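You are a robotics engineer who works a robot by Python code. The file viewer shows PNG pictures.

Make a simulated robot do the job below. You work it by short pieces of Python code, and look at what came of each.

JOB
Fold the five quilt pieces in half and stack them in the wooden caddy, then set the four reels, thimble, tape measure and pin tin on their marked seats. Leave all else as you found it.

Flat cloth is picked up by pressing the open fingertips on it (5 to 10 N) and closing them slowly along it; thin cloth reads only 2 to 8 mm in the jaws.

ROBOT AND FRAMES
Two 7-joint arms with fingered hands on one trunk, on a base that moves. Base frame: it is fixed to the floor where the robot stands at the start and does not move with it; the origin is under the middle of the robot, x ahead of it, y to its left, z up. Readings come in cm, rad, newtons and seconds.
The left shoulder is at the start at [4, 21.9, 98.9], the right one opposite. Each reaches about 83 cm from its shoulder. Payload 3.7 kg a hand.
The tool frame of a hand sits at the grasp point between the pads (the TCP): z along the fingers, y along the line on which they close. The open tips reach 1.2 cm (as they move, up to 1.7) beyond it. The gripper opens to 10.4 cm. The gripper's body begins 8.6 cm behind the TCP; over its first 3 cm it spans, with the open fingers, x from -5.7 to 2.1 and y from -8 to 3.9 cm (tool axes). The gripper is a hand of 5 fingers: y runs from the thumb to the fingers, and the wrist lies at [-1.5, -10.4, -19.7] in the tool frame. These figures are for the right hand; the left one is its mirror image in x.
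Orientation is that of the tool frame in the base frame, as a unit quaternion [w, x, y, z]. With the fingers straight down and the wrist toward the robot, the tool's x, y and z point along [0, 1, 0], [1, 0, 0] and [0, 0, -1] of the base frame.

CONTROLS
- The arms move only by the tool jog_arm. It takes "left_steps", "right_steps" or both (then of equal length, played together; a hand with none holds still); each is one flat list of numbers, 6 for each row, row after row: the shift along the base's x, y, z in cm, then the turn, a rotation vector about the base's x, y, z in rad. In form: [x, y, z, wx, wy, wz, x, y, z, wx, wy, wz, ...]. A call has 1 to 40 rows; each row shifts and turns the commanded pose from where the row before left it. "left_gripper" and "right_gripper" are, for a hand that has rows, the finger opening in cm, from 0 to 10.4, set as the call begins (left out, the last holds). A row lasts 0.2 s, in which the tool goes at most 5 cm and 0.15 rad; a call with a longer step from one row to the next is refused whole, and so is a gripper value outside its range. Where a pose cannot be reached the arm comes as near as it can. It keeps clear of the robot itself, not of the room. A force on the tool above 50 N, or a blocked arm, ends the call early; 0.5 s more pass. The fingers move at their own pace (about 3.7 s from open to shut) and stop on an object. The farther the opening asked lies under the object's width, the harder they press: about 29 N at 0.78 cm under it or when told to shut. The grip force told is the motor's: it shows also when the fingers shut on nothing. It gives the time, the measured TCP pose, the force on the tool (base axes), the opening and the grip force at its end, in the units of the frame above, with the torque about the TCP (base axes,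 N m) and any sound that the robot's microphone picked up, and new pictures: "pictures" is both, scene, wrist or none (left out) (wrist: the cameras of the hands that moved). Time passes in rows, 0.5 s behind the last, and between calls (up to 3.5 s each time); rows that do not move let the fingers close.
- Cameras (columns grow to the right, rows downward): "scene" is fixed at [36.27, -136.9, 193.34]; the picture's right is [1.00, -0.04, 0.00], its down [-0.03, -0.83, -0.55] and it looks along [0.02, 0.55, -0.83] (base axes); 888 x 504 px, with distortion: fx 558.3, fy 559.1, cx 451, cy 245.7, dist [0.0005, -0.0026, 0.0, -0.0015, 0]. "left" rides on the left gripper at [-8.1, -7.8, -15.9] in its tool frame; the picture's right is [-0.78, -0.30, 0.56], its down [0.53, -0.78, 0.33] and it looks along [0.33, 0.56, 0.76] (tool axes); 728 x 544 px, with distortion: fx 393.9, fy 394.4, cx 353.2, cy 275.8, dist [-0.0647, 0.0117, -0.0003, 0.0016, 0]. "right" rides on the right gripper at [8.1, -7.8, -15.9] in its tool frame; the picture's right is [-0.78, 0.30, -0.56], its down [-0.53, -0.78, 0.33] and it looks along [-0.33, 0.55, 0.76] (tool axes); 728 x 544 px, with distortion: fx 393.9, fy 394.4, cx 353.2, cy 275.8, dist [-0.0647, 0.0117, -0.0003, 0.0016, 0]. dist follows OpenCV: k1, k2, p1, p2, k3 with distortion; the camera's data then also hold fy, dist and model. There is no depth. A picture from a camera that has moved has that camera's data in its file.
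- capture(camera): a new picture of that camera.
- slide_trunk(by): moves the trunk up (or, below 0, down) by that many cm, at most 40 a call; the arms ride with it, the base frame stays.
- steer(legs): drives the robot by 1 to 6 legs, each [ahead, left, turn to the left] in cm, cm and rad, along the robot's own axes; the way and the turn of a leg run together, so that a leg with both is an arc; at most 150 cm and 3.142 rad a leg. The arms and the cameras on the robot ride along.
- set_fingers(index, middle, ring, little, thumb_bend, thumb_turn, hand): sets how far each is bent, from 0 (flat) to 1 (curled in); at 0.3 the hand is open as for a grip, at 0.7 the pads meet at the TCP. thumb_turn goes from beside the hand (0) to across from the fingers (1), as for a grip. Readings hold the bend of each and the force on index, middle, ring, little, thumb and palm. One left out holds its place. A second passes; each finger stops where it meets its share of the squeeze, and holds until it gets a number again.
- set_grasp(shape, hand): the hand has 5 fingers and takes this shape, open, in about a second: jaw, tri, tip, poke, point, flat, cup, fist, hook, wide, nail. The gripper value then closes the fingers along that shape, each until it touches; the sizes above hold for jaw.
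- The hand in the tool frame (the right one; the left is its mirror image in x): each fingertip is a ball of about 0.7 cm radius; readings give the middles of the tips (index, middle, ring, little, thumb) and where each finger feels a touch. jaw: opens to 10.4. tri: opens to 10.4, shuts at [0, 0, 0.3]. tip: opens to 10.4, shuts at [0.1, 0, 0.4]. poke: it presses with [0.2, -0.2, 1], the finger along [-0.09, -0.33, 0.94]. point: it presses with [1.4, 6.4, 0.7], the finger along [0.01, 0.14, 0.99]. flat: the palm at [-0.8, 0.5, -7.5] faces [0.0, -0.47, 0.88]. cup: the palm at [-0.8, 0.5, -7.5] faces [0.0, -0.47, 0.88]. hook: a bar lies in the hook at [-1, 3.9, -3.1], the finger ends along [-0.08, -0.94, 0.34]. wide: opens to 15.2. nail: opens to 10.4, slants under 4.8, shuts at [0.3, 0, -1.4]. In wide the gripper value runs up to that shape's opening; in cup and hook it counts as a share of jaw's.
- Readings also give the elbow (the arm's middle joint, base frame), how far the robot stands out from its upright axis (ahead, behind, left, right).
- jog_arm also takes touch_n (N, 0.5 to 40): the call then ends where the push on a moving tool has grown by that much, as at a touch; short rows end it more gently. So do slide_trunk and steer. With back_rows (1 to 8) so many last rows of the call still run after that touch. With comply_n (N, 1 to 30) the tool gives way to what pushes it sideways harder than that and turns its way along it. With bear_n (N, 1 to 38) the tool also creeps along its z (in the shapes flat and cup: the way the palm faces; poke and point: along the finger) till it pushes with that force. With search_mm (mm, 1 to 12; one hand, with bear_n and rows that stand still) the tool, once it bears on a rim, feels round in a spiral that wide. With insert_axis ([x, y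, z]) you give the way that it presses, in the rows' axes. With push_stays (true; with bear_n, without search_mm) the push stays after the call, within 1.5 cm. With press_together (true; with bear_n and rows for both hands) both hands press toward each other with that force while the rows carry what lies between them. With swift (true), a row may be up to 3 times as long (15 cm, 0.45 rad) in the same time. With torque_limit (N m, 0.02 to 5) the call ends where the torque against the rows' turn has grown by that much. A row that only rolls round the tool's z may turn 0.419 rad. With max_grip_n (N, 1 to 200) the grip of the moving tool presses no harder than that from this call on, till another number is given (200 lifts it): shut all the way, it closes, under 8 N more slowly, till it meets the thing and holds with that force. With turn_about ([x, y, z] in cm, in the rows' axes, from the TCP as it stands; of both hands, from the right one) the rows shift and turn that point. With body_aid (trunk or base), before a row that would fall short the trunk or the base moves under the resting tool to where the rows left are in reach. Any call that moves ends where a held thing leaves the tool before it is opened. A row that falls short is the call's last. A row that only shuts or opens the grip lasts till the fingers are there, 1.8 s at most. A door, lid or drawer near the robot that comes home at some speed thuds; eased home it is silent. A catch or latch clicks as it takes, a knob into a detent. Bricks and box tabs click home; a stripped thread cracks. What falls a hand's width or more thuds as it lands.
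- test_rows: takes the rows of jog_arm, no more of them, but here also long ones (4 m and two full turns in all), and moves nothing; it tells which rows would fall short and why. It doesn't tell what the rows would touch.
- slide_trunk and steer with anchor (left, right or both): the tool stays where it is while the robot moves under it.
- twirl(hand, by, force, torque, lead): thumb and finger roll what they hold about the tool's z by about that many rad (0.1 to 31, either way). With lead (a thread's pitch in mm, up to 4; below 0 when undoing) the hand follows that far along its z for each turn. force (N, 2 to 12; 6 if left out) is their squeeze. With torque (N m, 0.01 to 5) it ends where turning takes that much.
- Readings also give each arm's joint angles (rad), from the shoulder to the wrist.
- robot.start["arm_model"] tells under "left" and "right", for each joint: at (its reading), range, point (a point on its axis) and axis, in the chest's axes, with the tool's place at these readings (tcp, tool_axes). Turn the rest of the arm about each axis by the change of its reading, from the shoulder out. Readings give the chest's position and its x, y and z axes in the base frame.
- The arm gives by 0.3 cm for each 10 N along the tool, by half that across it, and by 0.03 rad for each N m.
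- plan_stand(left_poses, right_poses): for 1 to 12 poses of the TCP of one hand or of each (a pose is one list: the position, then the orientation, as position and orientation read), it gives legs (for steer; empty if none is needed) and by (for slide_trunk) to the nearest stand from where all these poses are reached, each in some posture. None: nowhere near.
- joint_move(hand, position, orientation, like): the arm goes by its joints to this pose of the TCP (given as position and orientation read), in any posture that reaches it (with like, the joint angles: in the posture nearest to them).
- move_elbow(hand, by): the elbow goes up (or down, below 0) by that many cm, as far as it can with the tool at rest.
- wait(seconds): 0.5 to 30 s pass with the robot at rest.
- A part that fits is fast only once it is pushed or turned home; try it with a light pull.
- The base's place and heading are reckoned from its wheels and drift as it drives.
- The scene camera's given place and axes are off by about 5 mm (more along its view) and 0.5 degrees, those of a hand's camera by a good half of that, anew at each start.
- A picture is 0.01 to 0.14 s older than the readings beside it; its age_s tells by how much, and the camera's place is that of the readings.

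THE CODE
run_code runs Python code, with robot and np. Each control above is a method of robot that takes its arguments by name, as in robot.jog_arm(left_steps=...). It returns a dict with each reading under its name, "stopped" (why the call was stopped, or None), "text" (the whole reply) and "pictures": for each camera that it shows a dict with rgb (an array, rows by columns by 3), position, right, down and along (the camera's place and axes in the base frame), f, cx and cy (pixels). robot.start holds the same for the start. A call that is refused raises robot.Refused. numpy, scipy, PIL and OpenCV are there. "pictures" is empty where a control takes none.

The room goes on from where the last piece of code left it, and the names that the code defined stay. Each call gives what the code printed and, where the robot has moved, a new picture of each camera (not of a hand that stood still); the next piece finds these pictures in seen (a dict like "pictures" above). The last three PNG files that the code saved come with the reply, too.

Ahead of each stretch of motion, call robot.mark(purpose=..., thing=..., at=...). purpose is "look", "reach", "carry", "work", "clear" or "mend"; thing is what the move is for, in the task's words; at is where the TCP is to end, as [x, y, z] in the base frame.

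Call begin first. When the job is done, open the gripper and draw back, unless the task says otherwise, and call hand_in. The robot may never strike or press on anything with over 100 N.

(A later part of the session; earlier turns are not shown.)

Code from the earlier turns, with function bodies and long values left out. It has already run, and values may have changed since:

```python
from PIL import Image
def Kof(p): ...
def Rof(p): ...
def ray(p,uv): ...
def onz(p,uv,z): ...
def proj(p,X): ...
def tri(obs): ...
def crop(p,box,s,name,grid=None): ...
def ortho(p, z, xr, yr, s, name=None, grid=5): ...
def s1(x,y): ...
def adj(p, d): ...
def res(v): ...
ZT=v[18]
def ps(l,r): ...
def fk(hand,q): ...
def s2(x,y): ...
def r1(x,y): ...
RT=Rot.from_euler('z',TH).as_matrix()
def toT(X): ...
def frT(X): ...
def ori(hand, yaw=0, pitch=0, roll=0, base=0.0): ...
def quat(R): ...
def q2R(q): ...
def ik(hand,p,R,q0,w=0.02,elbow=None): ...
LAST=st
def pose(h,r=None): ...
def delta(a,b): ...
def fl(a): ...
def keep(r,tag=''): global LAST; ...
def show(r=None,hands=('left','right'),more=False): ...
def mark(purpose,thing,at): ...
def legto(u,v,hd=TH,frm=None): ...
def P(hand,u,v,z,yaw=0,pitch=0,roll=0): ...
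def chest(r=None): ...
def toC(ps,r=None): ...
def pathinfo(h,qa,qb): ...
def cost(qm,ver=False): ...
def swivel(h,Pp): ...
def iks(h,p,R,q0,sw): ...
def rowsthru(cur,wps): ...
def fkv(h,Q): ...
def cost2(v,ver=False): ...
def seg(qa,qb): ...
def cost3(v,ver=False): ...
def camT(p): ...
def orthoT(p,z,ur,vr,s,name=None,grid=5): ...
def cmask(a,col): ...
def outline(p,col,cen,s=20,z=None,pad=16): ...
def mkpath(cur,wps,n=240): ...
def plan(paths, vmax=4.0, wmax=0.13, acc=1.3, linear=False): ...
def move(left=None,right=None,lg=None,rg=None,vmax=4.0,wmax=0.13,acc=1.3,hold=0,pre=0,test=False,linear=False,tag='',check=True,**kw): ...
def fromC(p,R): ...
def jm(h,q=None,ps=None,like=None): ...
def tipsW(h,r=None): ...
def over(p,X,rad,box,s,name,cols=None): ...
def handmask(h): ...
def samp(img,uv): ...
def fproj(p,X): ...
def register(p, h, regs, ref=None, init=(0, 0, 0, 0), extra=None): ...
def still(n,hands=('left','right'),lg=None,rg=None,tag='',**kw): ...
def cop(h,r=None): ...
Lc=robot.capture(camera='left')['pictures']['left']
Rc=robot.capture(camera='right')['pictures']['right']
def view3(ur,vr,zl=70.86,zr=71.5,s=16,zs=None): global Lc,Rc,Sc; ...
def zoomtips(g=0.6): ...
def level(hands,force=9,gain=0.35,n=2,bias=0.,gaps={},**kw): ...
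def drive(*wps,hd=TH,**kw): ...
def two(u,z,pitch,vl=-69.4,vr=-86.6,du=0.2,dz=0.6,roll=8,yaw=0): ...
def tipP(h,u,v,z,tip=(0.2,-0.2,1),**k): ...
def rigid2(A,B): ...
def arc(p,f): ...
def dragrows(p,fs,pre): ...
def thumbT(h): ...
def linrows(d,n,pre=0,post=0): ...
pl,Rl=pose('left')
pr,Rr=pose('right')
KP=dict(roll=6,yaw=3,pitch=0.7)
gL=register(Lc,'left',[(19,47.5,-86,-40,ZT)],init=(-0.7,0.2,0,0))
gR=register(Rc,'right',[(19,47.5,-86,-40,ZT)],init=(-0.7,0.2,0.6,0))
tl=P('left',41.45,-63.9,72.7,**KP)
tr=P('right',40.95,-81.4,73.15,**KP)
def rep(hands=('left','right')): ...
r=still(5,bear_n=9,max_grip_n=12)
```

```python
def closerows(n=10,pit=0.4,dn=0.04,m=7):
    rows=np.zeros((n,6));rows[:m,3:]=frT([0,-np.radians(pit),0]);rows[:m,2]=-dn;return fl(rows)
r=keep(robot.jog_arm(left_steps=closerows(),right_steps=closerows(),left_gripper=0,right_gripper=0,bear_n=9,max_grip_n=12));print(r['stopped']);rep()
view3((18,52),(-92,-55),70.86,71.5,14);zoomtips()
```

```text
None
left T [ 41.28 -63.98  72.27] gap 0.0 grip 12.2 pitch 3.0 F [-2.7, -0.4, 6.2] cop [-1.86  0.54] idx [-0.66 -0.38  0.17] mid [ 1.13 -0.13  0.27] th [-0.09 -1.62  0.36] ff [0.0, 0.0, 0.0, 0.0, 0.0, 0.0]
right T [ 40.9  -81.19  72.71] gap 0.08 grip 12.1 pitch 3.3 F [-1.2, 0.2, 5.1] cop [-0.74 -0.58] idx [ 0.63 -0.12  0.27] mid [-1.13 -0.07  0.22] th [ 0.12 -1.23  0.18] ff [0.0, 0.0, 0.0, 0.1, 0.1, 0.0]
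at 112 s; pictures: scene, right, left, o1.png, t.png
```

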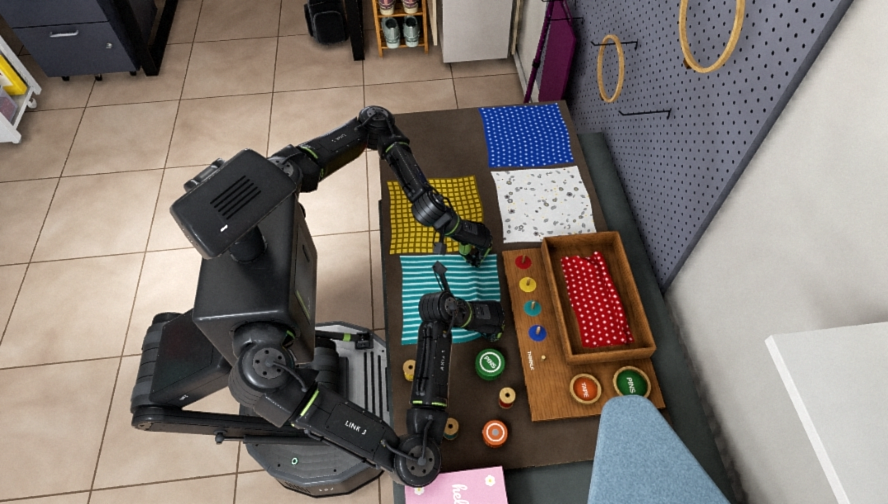

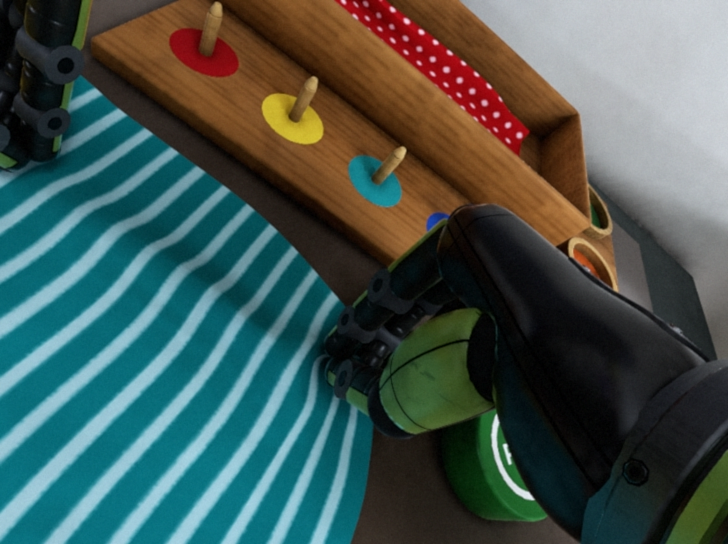

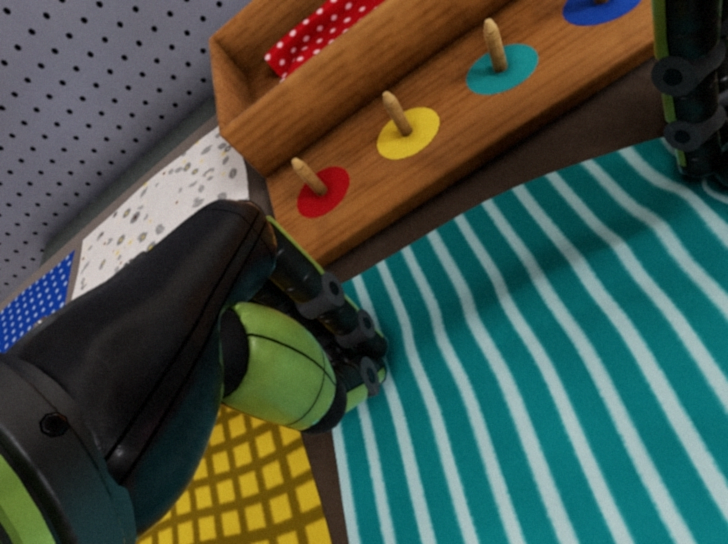

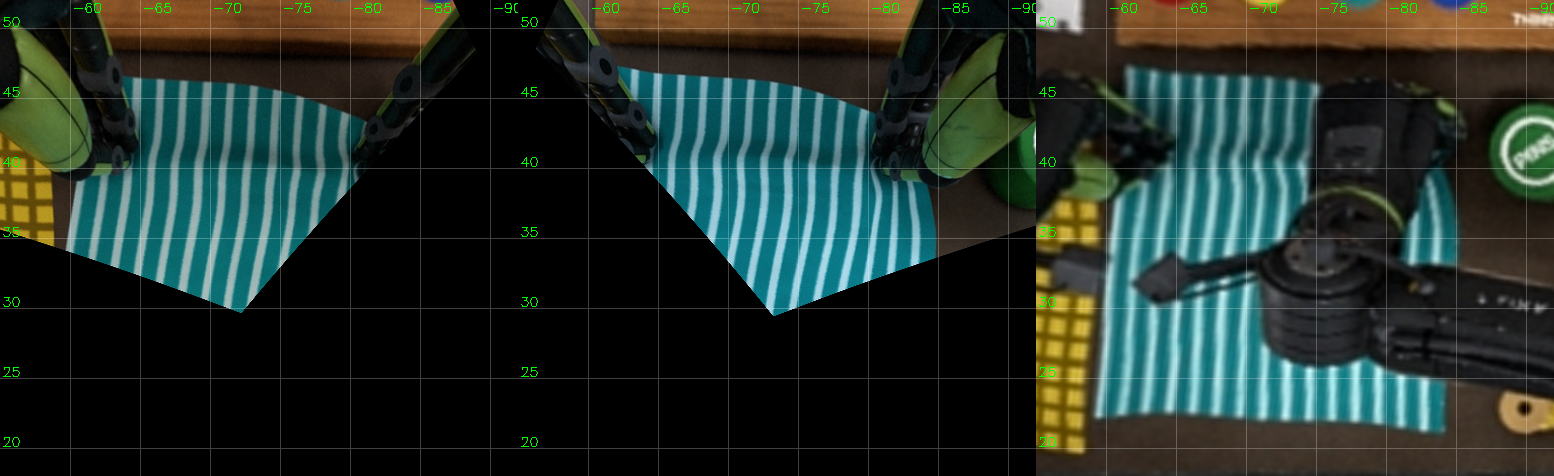

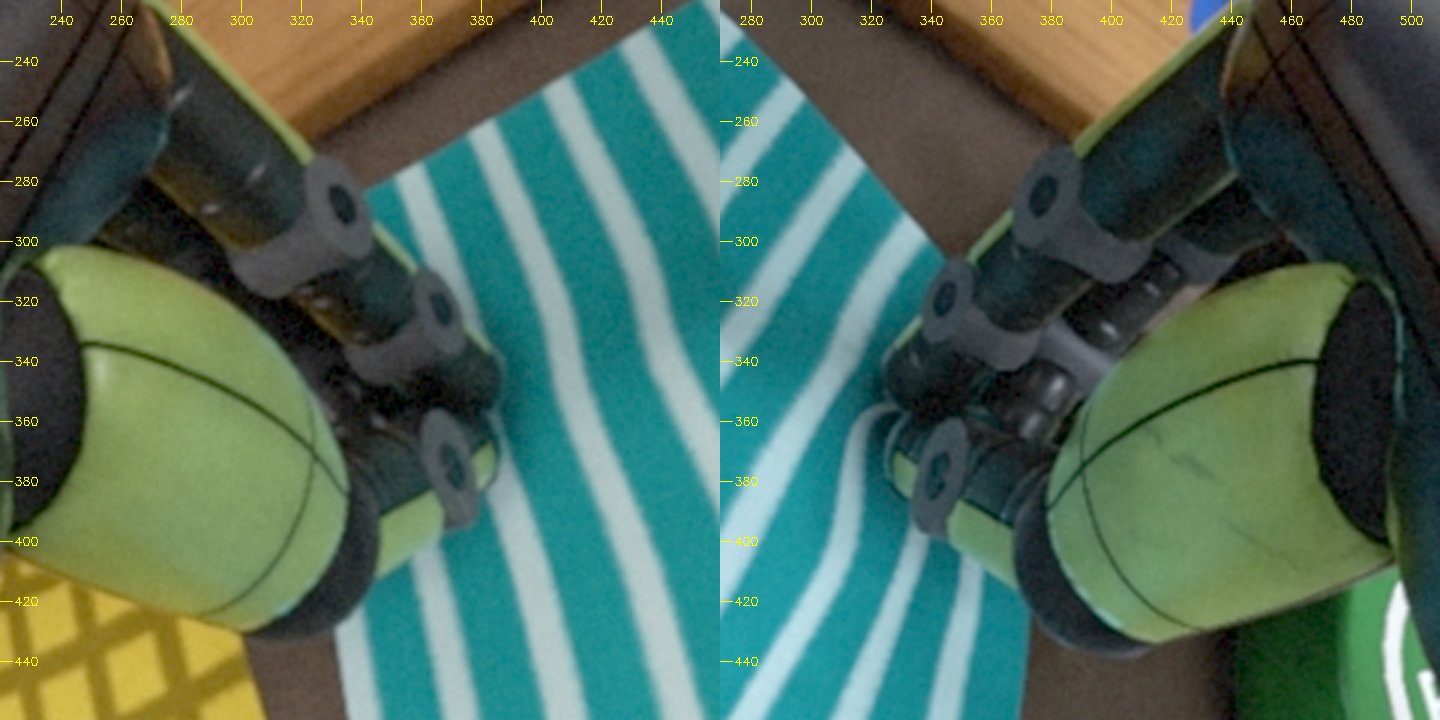

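```python
KP=dict(roll=6,yaw=3,pitch=0.2)
tl=P('left',32.5,-63.2,79,**KP);tr=P('right',31.5,-81,79.5,**KP)
mark('mend','teal quilt piece',tr[0])
pl,Rl=pose('left');pr,Rr=pose('right')
r=move(left=[(pl+[0,0,1.5],Rl)],right=[(pr+[0,0,1.5],Rr)],vmax=0.8,acc=0.8,check=False,pictures='wrist');rep()
a=crop(r['pictures']['left'],(220,220,460,460),3,'t.png',20);b=crop(r['pictures']['right'],(270,220,510,460),3,'t.png',20);Image.fromarray(np.hstack([a,b])).save('t.png')
r=move(left=[P('left',39,-63.7,77.5,**KP),tl],right=[P('right',38.3,-81.2,78,**KP),tr],lg=2.6,rg=2.6,vmax=2,acc=0.7);rep()
for h in('left','right'): r=keep(robot.set_fingers(hand=h,index=0.3,middle=0.3,ring=0.3,little=0.3))
r=keep(robot.wait(seconds=0.5));rep();print(r['left_bend'],r['right_bend'])
view3((15,52),(-92,-55),71.0,71.55,14)
```

```text
left T [ 41.4  -63.98  73.37] gap 0.0 grip 12.5 pitch 3.2 F [-0.2, -0.1, 0.0] cop - idx [-0.65 -0.13  0.29] mid [ 1.08 -0.24  0.18] th [-0.01 -0.99  0.24] ff [0.1, 0.0, 0.0, 0.0, 0.0, 0.0]
right T [ 40.88 -81.27  73.9 ] gap 0.0 grip 11.1 pitch 3.1 F [-0.3, 0.4, -0.1] cop - idx [ 0.69 -0.19  0.18] mid [-0.98 -0.13  0.43] th [-0.03 -1.1   0.27] ff [0.1, 0.0, 0.0, 0.0, 0.0, 0.0]
left T [ 32.48 -63.17  78.98] gap 2.69 grip 0.0 pitch -0.4 F [-0.2, -0.2, -0.1] cop - idx [-0.62  1.99  0.41] mid [1.11 2.1  0.34] th [ 0.01 -2.18  0.24] ff [0.1, 0.1, 0.0, 0.0, 0.1, 0.0]
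right T [ 31.5  -81.04  79.47] gap 2.46 grip 0.1 pitch 0.2 F [0.4, 0.5, 0.1] cop - idx [0.62 1.99 0.41] mid [-1.02  2.01  0.41] th [ 0.05 -2.07  0.25] ff [0.0, 0.0, 0.0, 0.1, 0.0, 0.1]
left T [ 32.51 -63.18  79.  ] gap 5.42 grip 0.0 pitch -0.4 F [-0.1, -0.3, 0.0] cop - idx [-0.48  4.82  0.48] mid [1.19 5.86 0.24] th [ 0.01 -2.18  0.24] ff [0.0, 0.1, 0.1, 0.0, 0.0, 0.0]
right T [ 31.51 -81.03  79.48] gap 5.54 grip 0.0 pitch 0.1 F [0.3, 0.3, -0.1] cop - idx [0.61 5.01 0.56] mid [-1.14  5.59  0.52] th [ 0.05 -2.07  0.25] ff [0.1, 0.0, 0.0, 0.1, 0.1, 0.1]
[0.38, 0.3, 0.3, 0.34, 0.49, 1.0] [0.37, 0.32, 0.31, 0.42, 0.48, 1.0]
at 118 s; pictures: scene, right, left, t.png, o1.png
```

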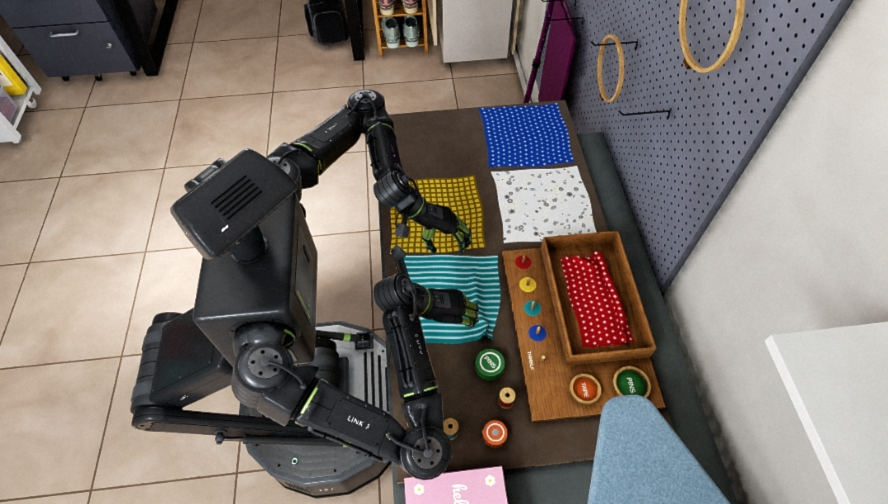

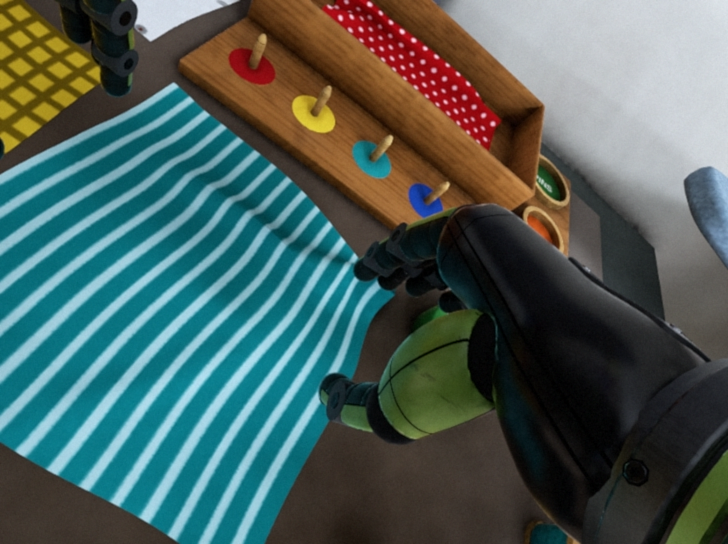

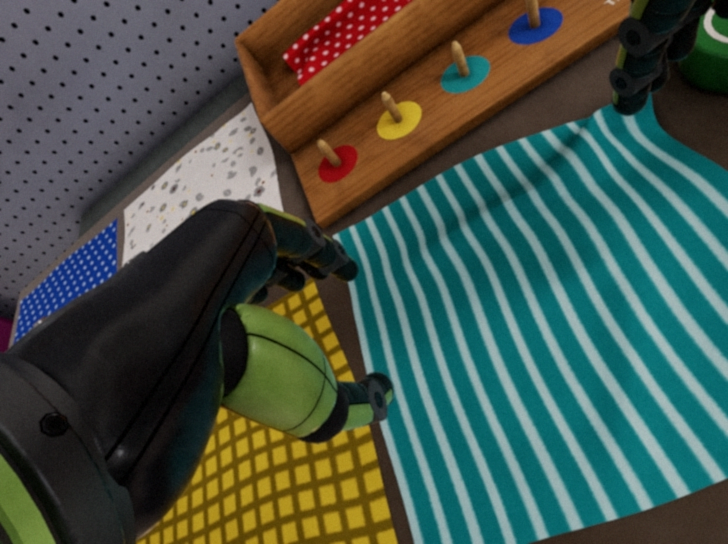

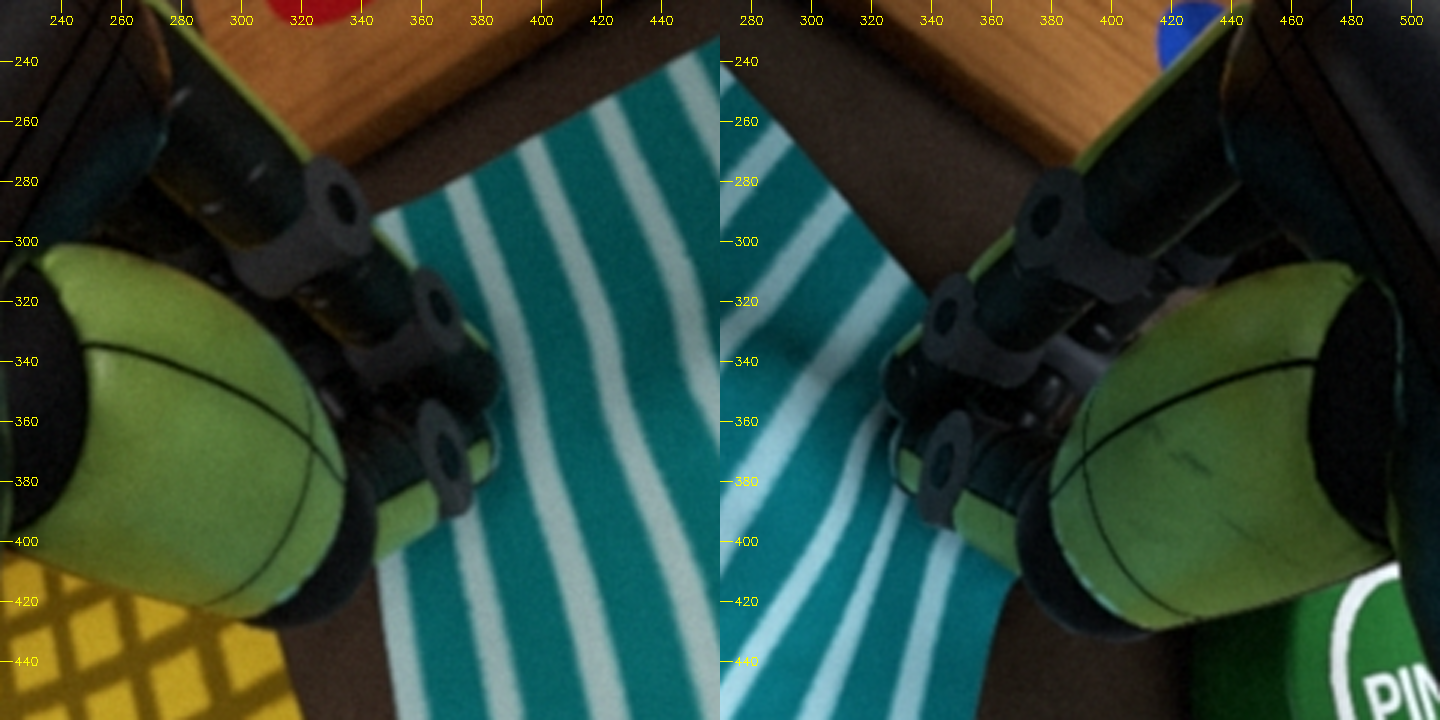

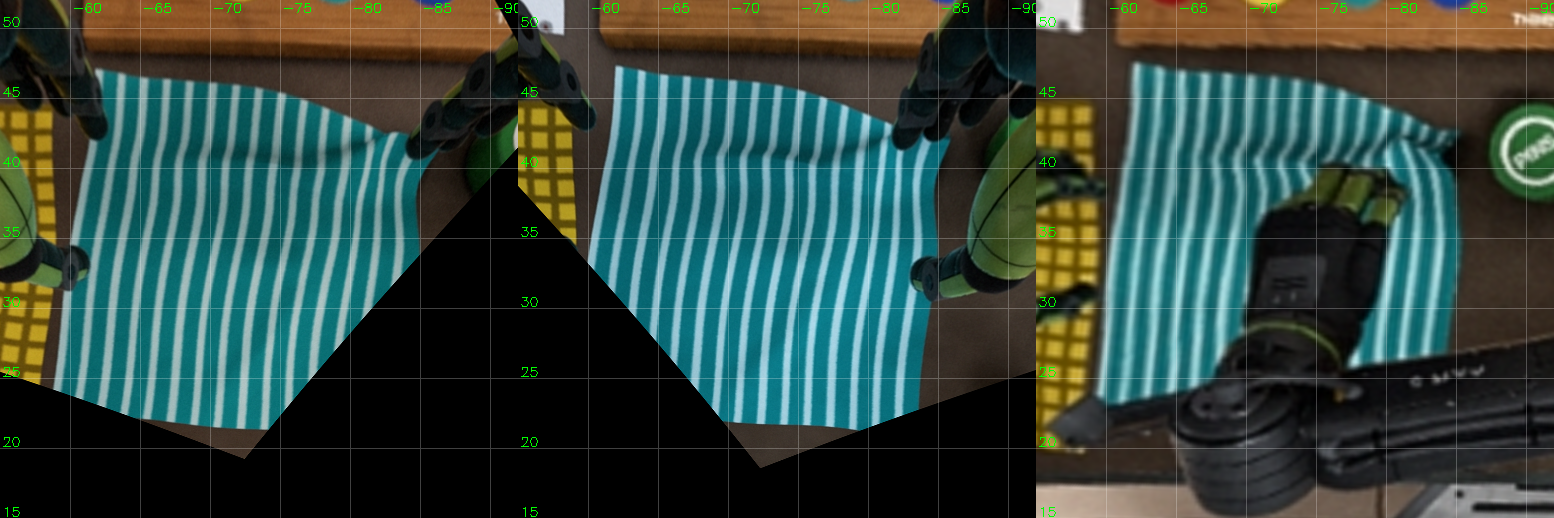

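```python
tl=P('left',33.0,-63.7,72.75,roll=6,yaw=6,pitch=0.4);tr=P('right',31.85,-81.1,73.2,roll=6,yaw=-1,pitch=0.2)
mark('reach','teal quilt piece',tr[0])
r=move(left=[tl],right=[tr],vmax=1.8,acc=0.6,check=False,max_grip_n=200);rep()
mark('work','teal quilt piece',tr[0]-[0,0,.4])
r=still(5,bear_n=12);rep();print(r['left_fingertips'],r['right_fingertips'])
```

```text
left T [ 32.95 -63.72  72.77] gap 6.51 grip 0.1 pitch -0.0 F [0.0, 0.0, 0.1] cop - idx [-0.52  5.76  0.33] mid [1.19 5.86 0.24] th [ 0.05 -2.05  0.29] ff [0.0, 0.1, 0.0, 0.0, 0.0, 0.0]
right T [ 31.91 -81.09  73.2 ] gap 6.36 grip 0.0 pitch 0.1 F [-0.2, -0.2, -0.2] cop - idx [0.59 5.69 0.32] mid [-1.04  5.89  0.47] th [ 0.05 -2.07  0.25] ff [0.0, 0.1, 0.0, 0.0, 0.1, 0.0]
left T [ 32.83 -63.78  72.22] gap 6.4 grip 0.0 pitch 0.1 F [-0.6, 1.2, 9.2] cop [-1.83  0.74] idx [-0.52  5.76  0.33] mid [1.19 5.86 0.24] th [ 0.06 -2.01  0.15] ff [0.0, 0.0, 0.0, 0.0, 0.0, 0.0]
right T [ 31.84 -80.9   72.69] gap 6.24 grip 0.1 pitch 0.7 F [-1.0, -0.6, 12.8] cop [-0.35 -0.7 ] idx [0.59 5.69 0.32] mid [-1.07  6.03  0.42] th [-0.05 -2.05  0.34] ff [0.0, 0.1, 0.0, 0.0, 0.0, 0.0]
[[-0.52, 5.76, 0.33], [1.19, 5.86, 0.24], [2.8, 5.89, 0.01], [4.32, 5.38, -1.8], [0.06, -2.01, 0.15]] [[0.59, 5.69, 0.32], [-1.07, 6.03, 0.42], [-2.9, 5.89, 0.0], [-4.28, 5.69, -1.87], [-0.05, -2.05, 0.34]]
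at 121 s; pictures: scene, right, left
```

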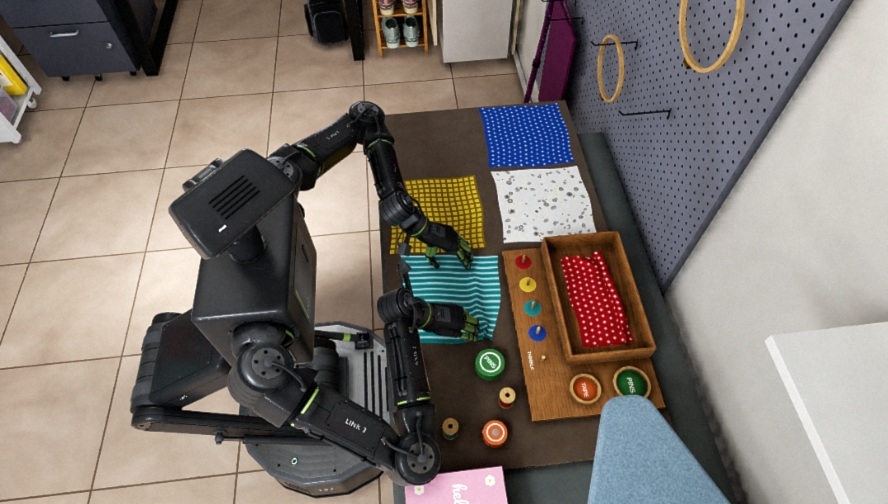

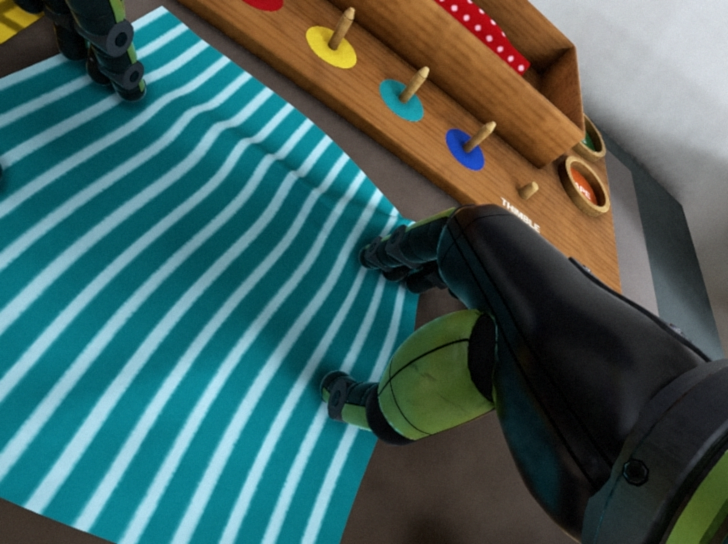

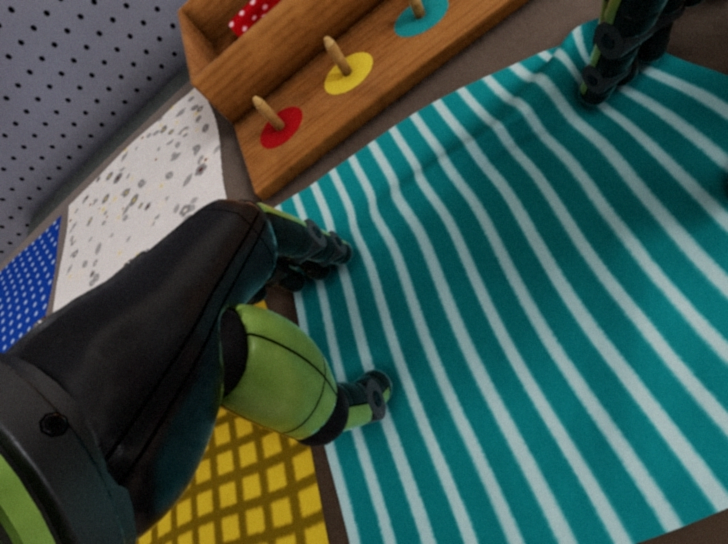

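```python
def tilt(dl,dr,force=12,n=3):
    a={}
    for h,d in(('left',dl),('right',dr)):
        if d is None: continue
        rows=np.zeros((n,6));rows[0,3:]=frT([0,-np.radians(d),0]);a[h+'_steps']=fl(rows)
    r=keep(robot.jog_arm(**a,bear_n=force));rep([h for h in('left','right') if h+'_steps' in a]);return r
r=tilt(-1.3,-0.9)
for h in('left','right'): r=keep(robot.set_fingers(hand=h,index=0.52,middle=0.52,ring=0.52,little=0.52));rep()
r=keep(robot.wait(seconds=0.5));rep()
view3((15,52),(-92,-55),71.0,71.55,14)
```

```text
left T [ 32.98 -63.88  72.29] gap 6.47 grip 4.1 pitch 0.1 F [-3.4, 0.6, 12.2] cop [6.15 0.89] idx [-0.52  5.76  0.33] mid [1.07 5.88 0.53] th [-0.04 -2.1   0.21] ff [0.0, 9.8, 0.0, 0.0, 0.1, 0.0]
right T [ 31.84 -80.9   72.68] gap 6.24 grip 0.1 pitch 0.1 F [0.2, -0.8, 11.2] cop [ 0.28 -0.83] idx [0.59 5.69 0.32] mid [-1.06  5.94  0.25] th [-0.05 -2.05  0.34] ff [0.0, 0.0, 0.1, 0.1, 0.0, 0.1]
left T [ 33.05 -63.85  72.25] gap 5.54 grip 2.5 pitch -0.1 F [1.0, 0.1, 10.8] cop [1.24 0.73] idx [-0.66  4.75  0.59] mid [1.08 4.91 0.38] th [-0.04 -2.1   0.21] ff [0.0, 4.9, 0.0, 0.0, 0.1, 0.1]
right T [ 31.84 -80.91  72.69] gap 6.32 grip 0.0 pitch 0.2 F [-1.5, -0.1, 11.7] cop [ 1.69 -1.23] idx [0.59 5.69 0.32] mid [-1.06  5.94  0.25] th [-0.03 -2.1   0.36] ff [0.1, 0.2, 0.0, 0.0, 0.0, 0.0]
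left T [ 32.89 -63.83  72.23] gap 5.46 grip 0.0 pitch -0.8 F [-1.3, 0.4, 10.5] cop [ 0.24 -0.06] idx [-0.61  4.86  0.61] mid [1.06 3.58 0.03] th [ 0.02 -1.99  0.25] ff [0.0, 0.1, 0.0, 0.0, 0.0, 0.0]
right T [ 31.92 -80.97  72.73] gap 5.46 grip 0.2 pitch 0.1 F [1.4, -1.5, 12.1] cop [ 0.27 -1.2 ] idx [0.76 4.82 0.54] mid [-1.2   3.02  0.3 ] th [-0.03 -2.1   0.36] ff [0.0, 0.4, 0.0, 0.1, 0.0, 0.0]
left T [ 32.89 -63.84  72.23] gap 5.46 grip 0.0 pitch -0.8 F [-1.4, 0.7, 10.7] cop [ 0.25 -0.  ] idx [-0.61  4.86  0.61] mid [1.06 3.58 0.03] th [ 0.02 -1.99  0.25] ff [0.0, 0.0, 0.0, 0.1, 0.1, 0.0]
right T [ 32.03 -81.03  72.82] gap 4.56 grip 2.1 pitch 0.7 F [2.6, -2.6, 13.6] cop [ 2.84 -1.45] idx [0.54 3.93 0.54] mid [-1.    2.87  0.5 ] th [-0.03 -2.1   0.36] ff [0.0, 3.4, 0.0, 0.0, 0.1, 0.0]
at 125 s; pictures: scene, right, left, o1.png
```

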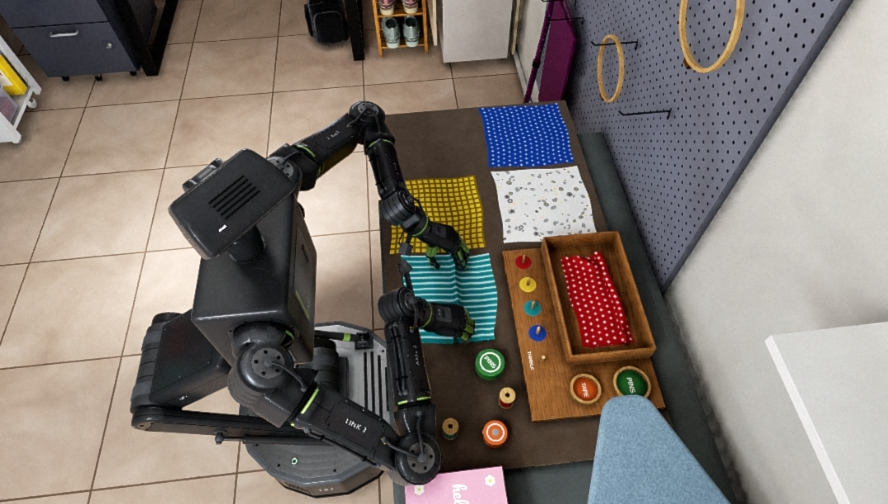

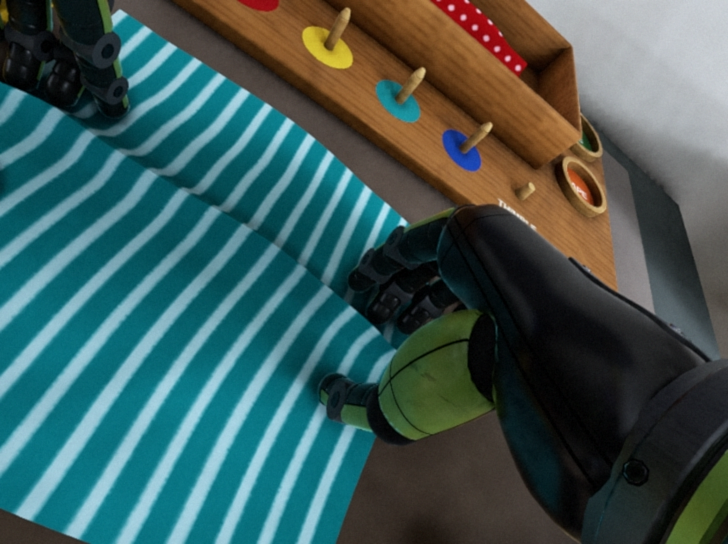

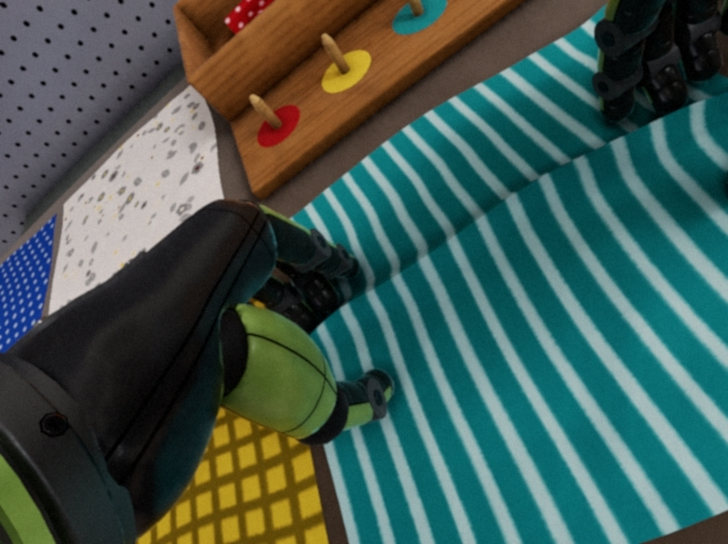

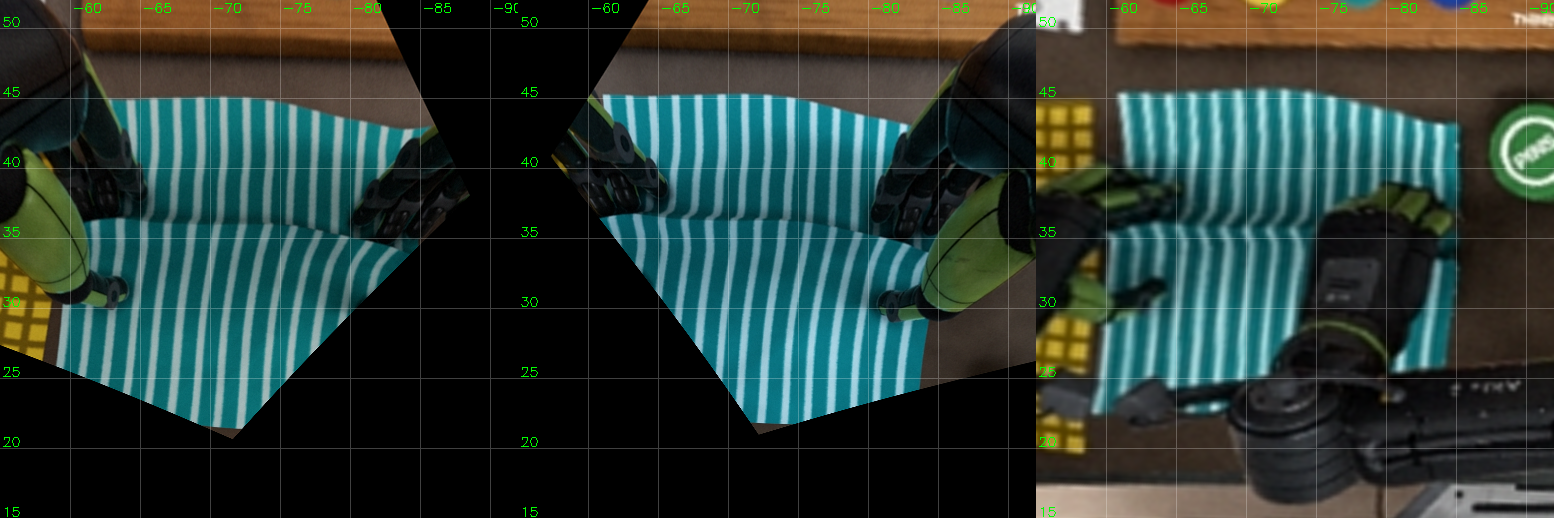

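```python
for h in('left','right'): r=keep(robot.set_fingers(hand=h,index=0.76,middle=0.76,ring=0.72,little=0.7));rep()
r=keep(robot.wait(seconds=1.0));rep()
view3((15,52),(-92,-55),71.0,71.55,14);zoomtips()
```

```text
left T [ 33.25 -63.92  72.34] gap 3.28 grip 1.0 pitch 0.2 F [4.8, -0.6, 11.6] cop [ 3.12 -1.37] idx [-0.81  2.66  0.76] mid [ 1.23  1.77 -0.09] th [ 0.04 -2.09  0.31] ff [1.7, 0.1, 0.0, 0.0, 0.0, 0.0]
right T [ 31.92 -80.95  72.69] gap 3.63 grip 0.1 pitch -0.1 F [0.8, -1.2, 12.0] cop [ 0.05 -0.47] idx [0.64 2.99 0.38] mid [-1.05  3.09  0.24] th [-0.03 -2.1   0.36] ff [0.1, 0.2, 0.0, 0.1, 0.1, 0.0]
left T [ 33.25 -63.92  72.31] gap 2.38 grip 0.5 pitch 0.0 F [4.3, -1.1, 10.8] cop [ 2.23 -1.06] idx [-0.66  1.67  0.65] mid [ 1.23  1.77 -0.09] th [ 0.04 -2.09  0.31] ff [1.6, 0.0, 0.0, 0.0, 0.0, 0.0]
right T [ 31.88 -80.91  72.63] gap 0.2 grip 0.1 pitch -0.7 F [-0.2, -0.7, 11.2] cop [-2.24 -0.3 ] idx [ 0.52 -0.53 -0.5 ] mid [-1.06  1.46 -0.13] th [-0.03 -1.9   0.36] ff [0.0, 0.0, 0.0, 0.0, 0.0, 0.1]
left T [ 33.25 -63.92  72.31] gap 2.38 grip 0.5 pitch 0.0 F [4.4, -0.9, 10.8] cop [ 2.02 -1.25] idx [-0.66  1.67  0.65] mid [ 1.23  1.77 -0.09] th [ 0.04 -2.09  0.31] ff [1.6, 0.1, 0.0, 0.0, 0.0, 0.1]
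right T [ 31.89 -80.91  72.63] gap 0.2 grip 0.2 pitch -0.7 F [-0.4, -0.4, 11.3] cop [-2.05 -0.7 ] idx [ 0.52 -0.62 -0.47] mid [-1.06  1.46 -0.13] th [-0.03 -1.9   0.36] ff [0.0, 0.0, 0.0, 0.0, 0.0, 0.1]
at 129 s; pictures: scene, right, left, o1.png, t.png
```

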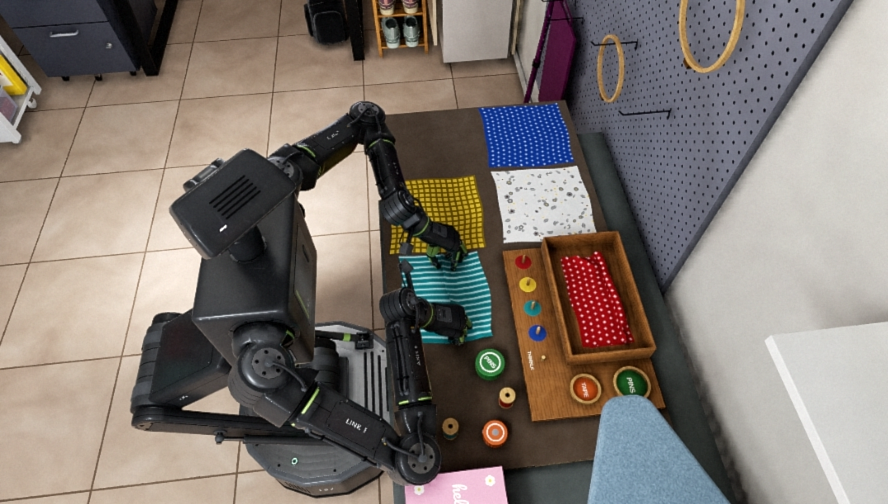

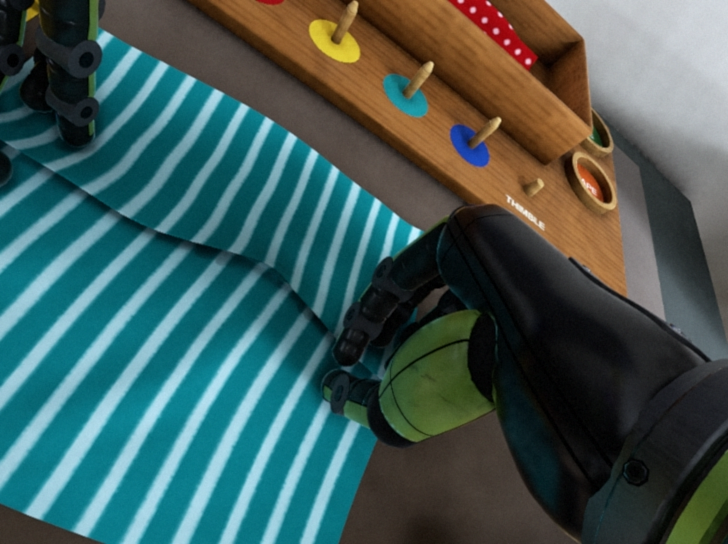

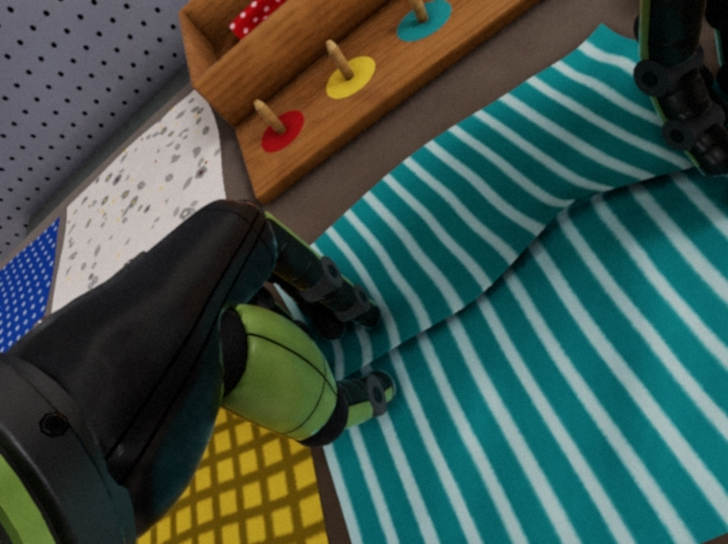

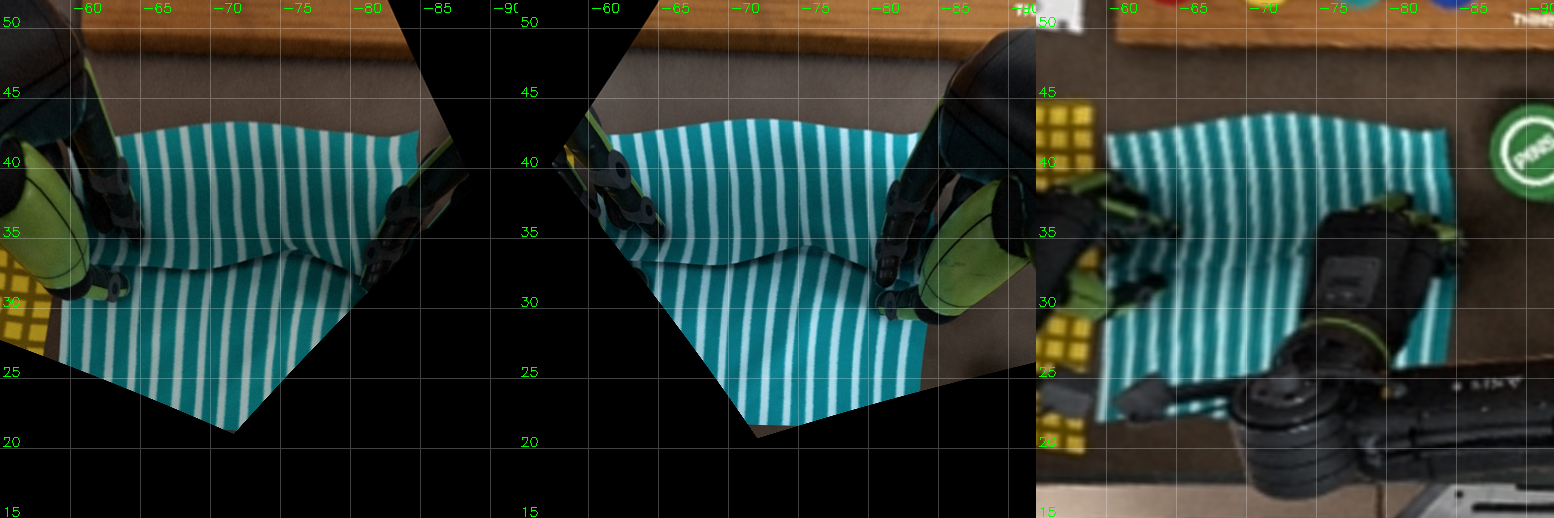

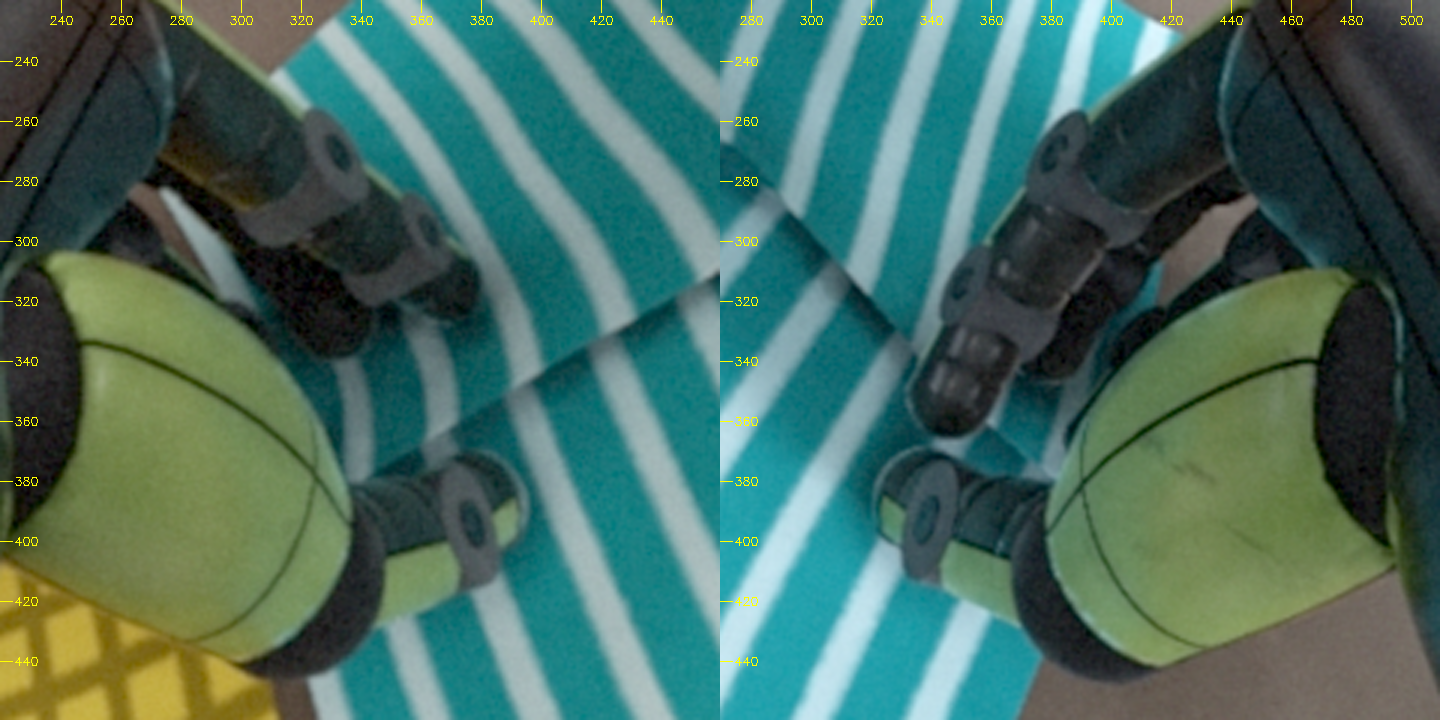

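```python
r=still(4,lg=2.3,rg=2.3,bear_n=11);rep()
view3((15,52),(-92,-55),71.0,71.55,14);zoomtips()
```

```text
left T [ 33.06 -63.85  72.24] gap 2.26 grip 0.1 pitch -0.7 F [0.3, 0.7, 14.4] cop [-0.4  0.6] idx [-0.66  2.    0.43] mid [1.06 1.52 0.28] th [ 0.01 -1.78  0.27] ff [0.0, 4.6, 0.0, 0.0, 0.0, 0.0]
right T [ 31.96 -80.96  72.62] gap 2.11 grip 0.0 pitch -0.1 F [1.6, -1.2, 9.3] cop [ 0.5  -0.64] idx [0.63 1.78 0.41] mid [-1.03  1.55  0.22] th [ 0.04 -1.44  0.29] ff [0.0, 0.1, 0.0, 0.0, 0.0, 0.1]
at 132 s; pictures: scene, right, o1.png, t.png
```

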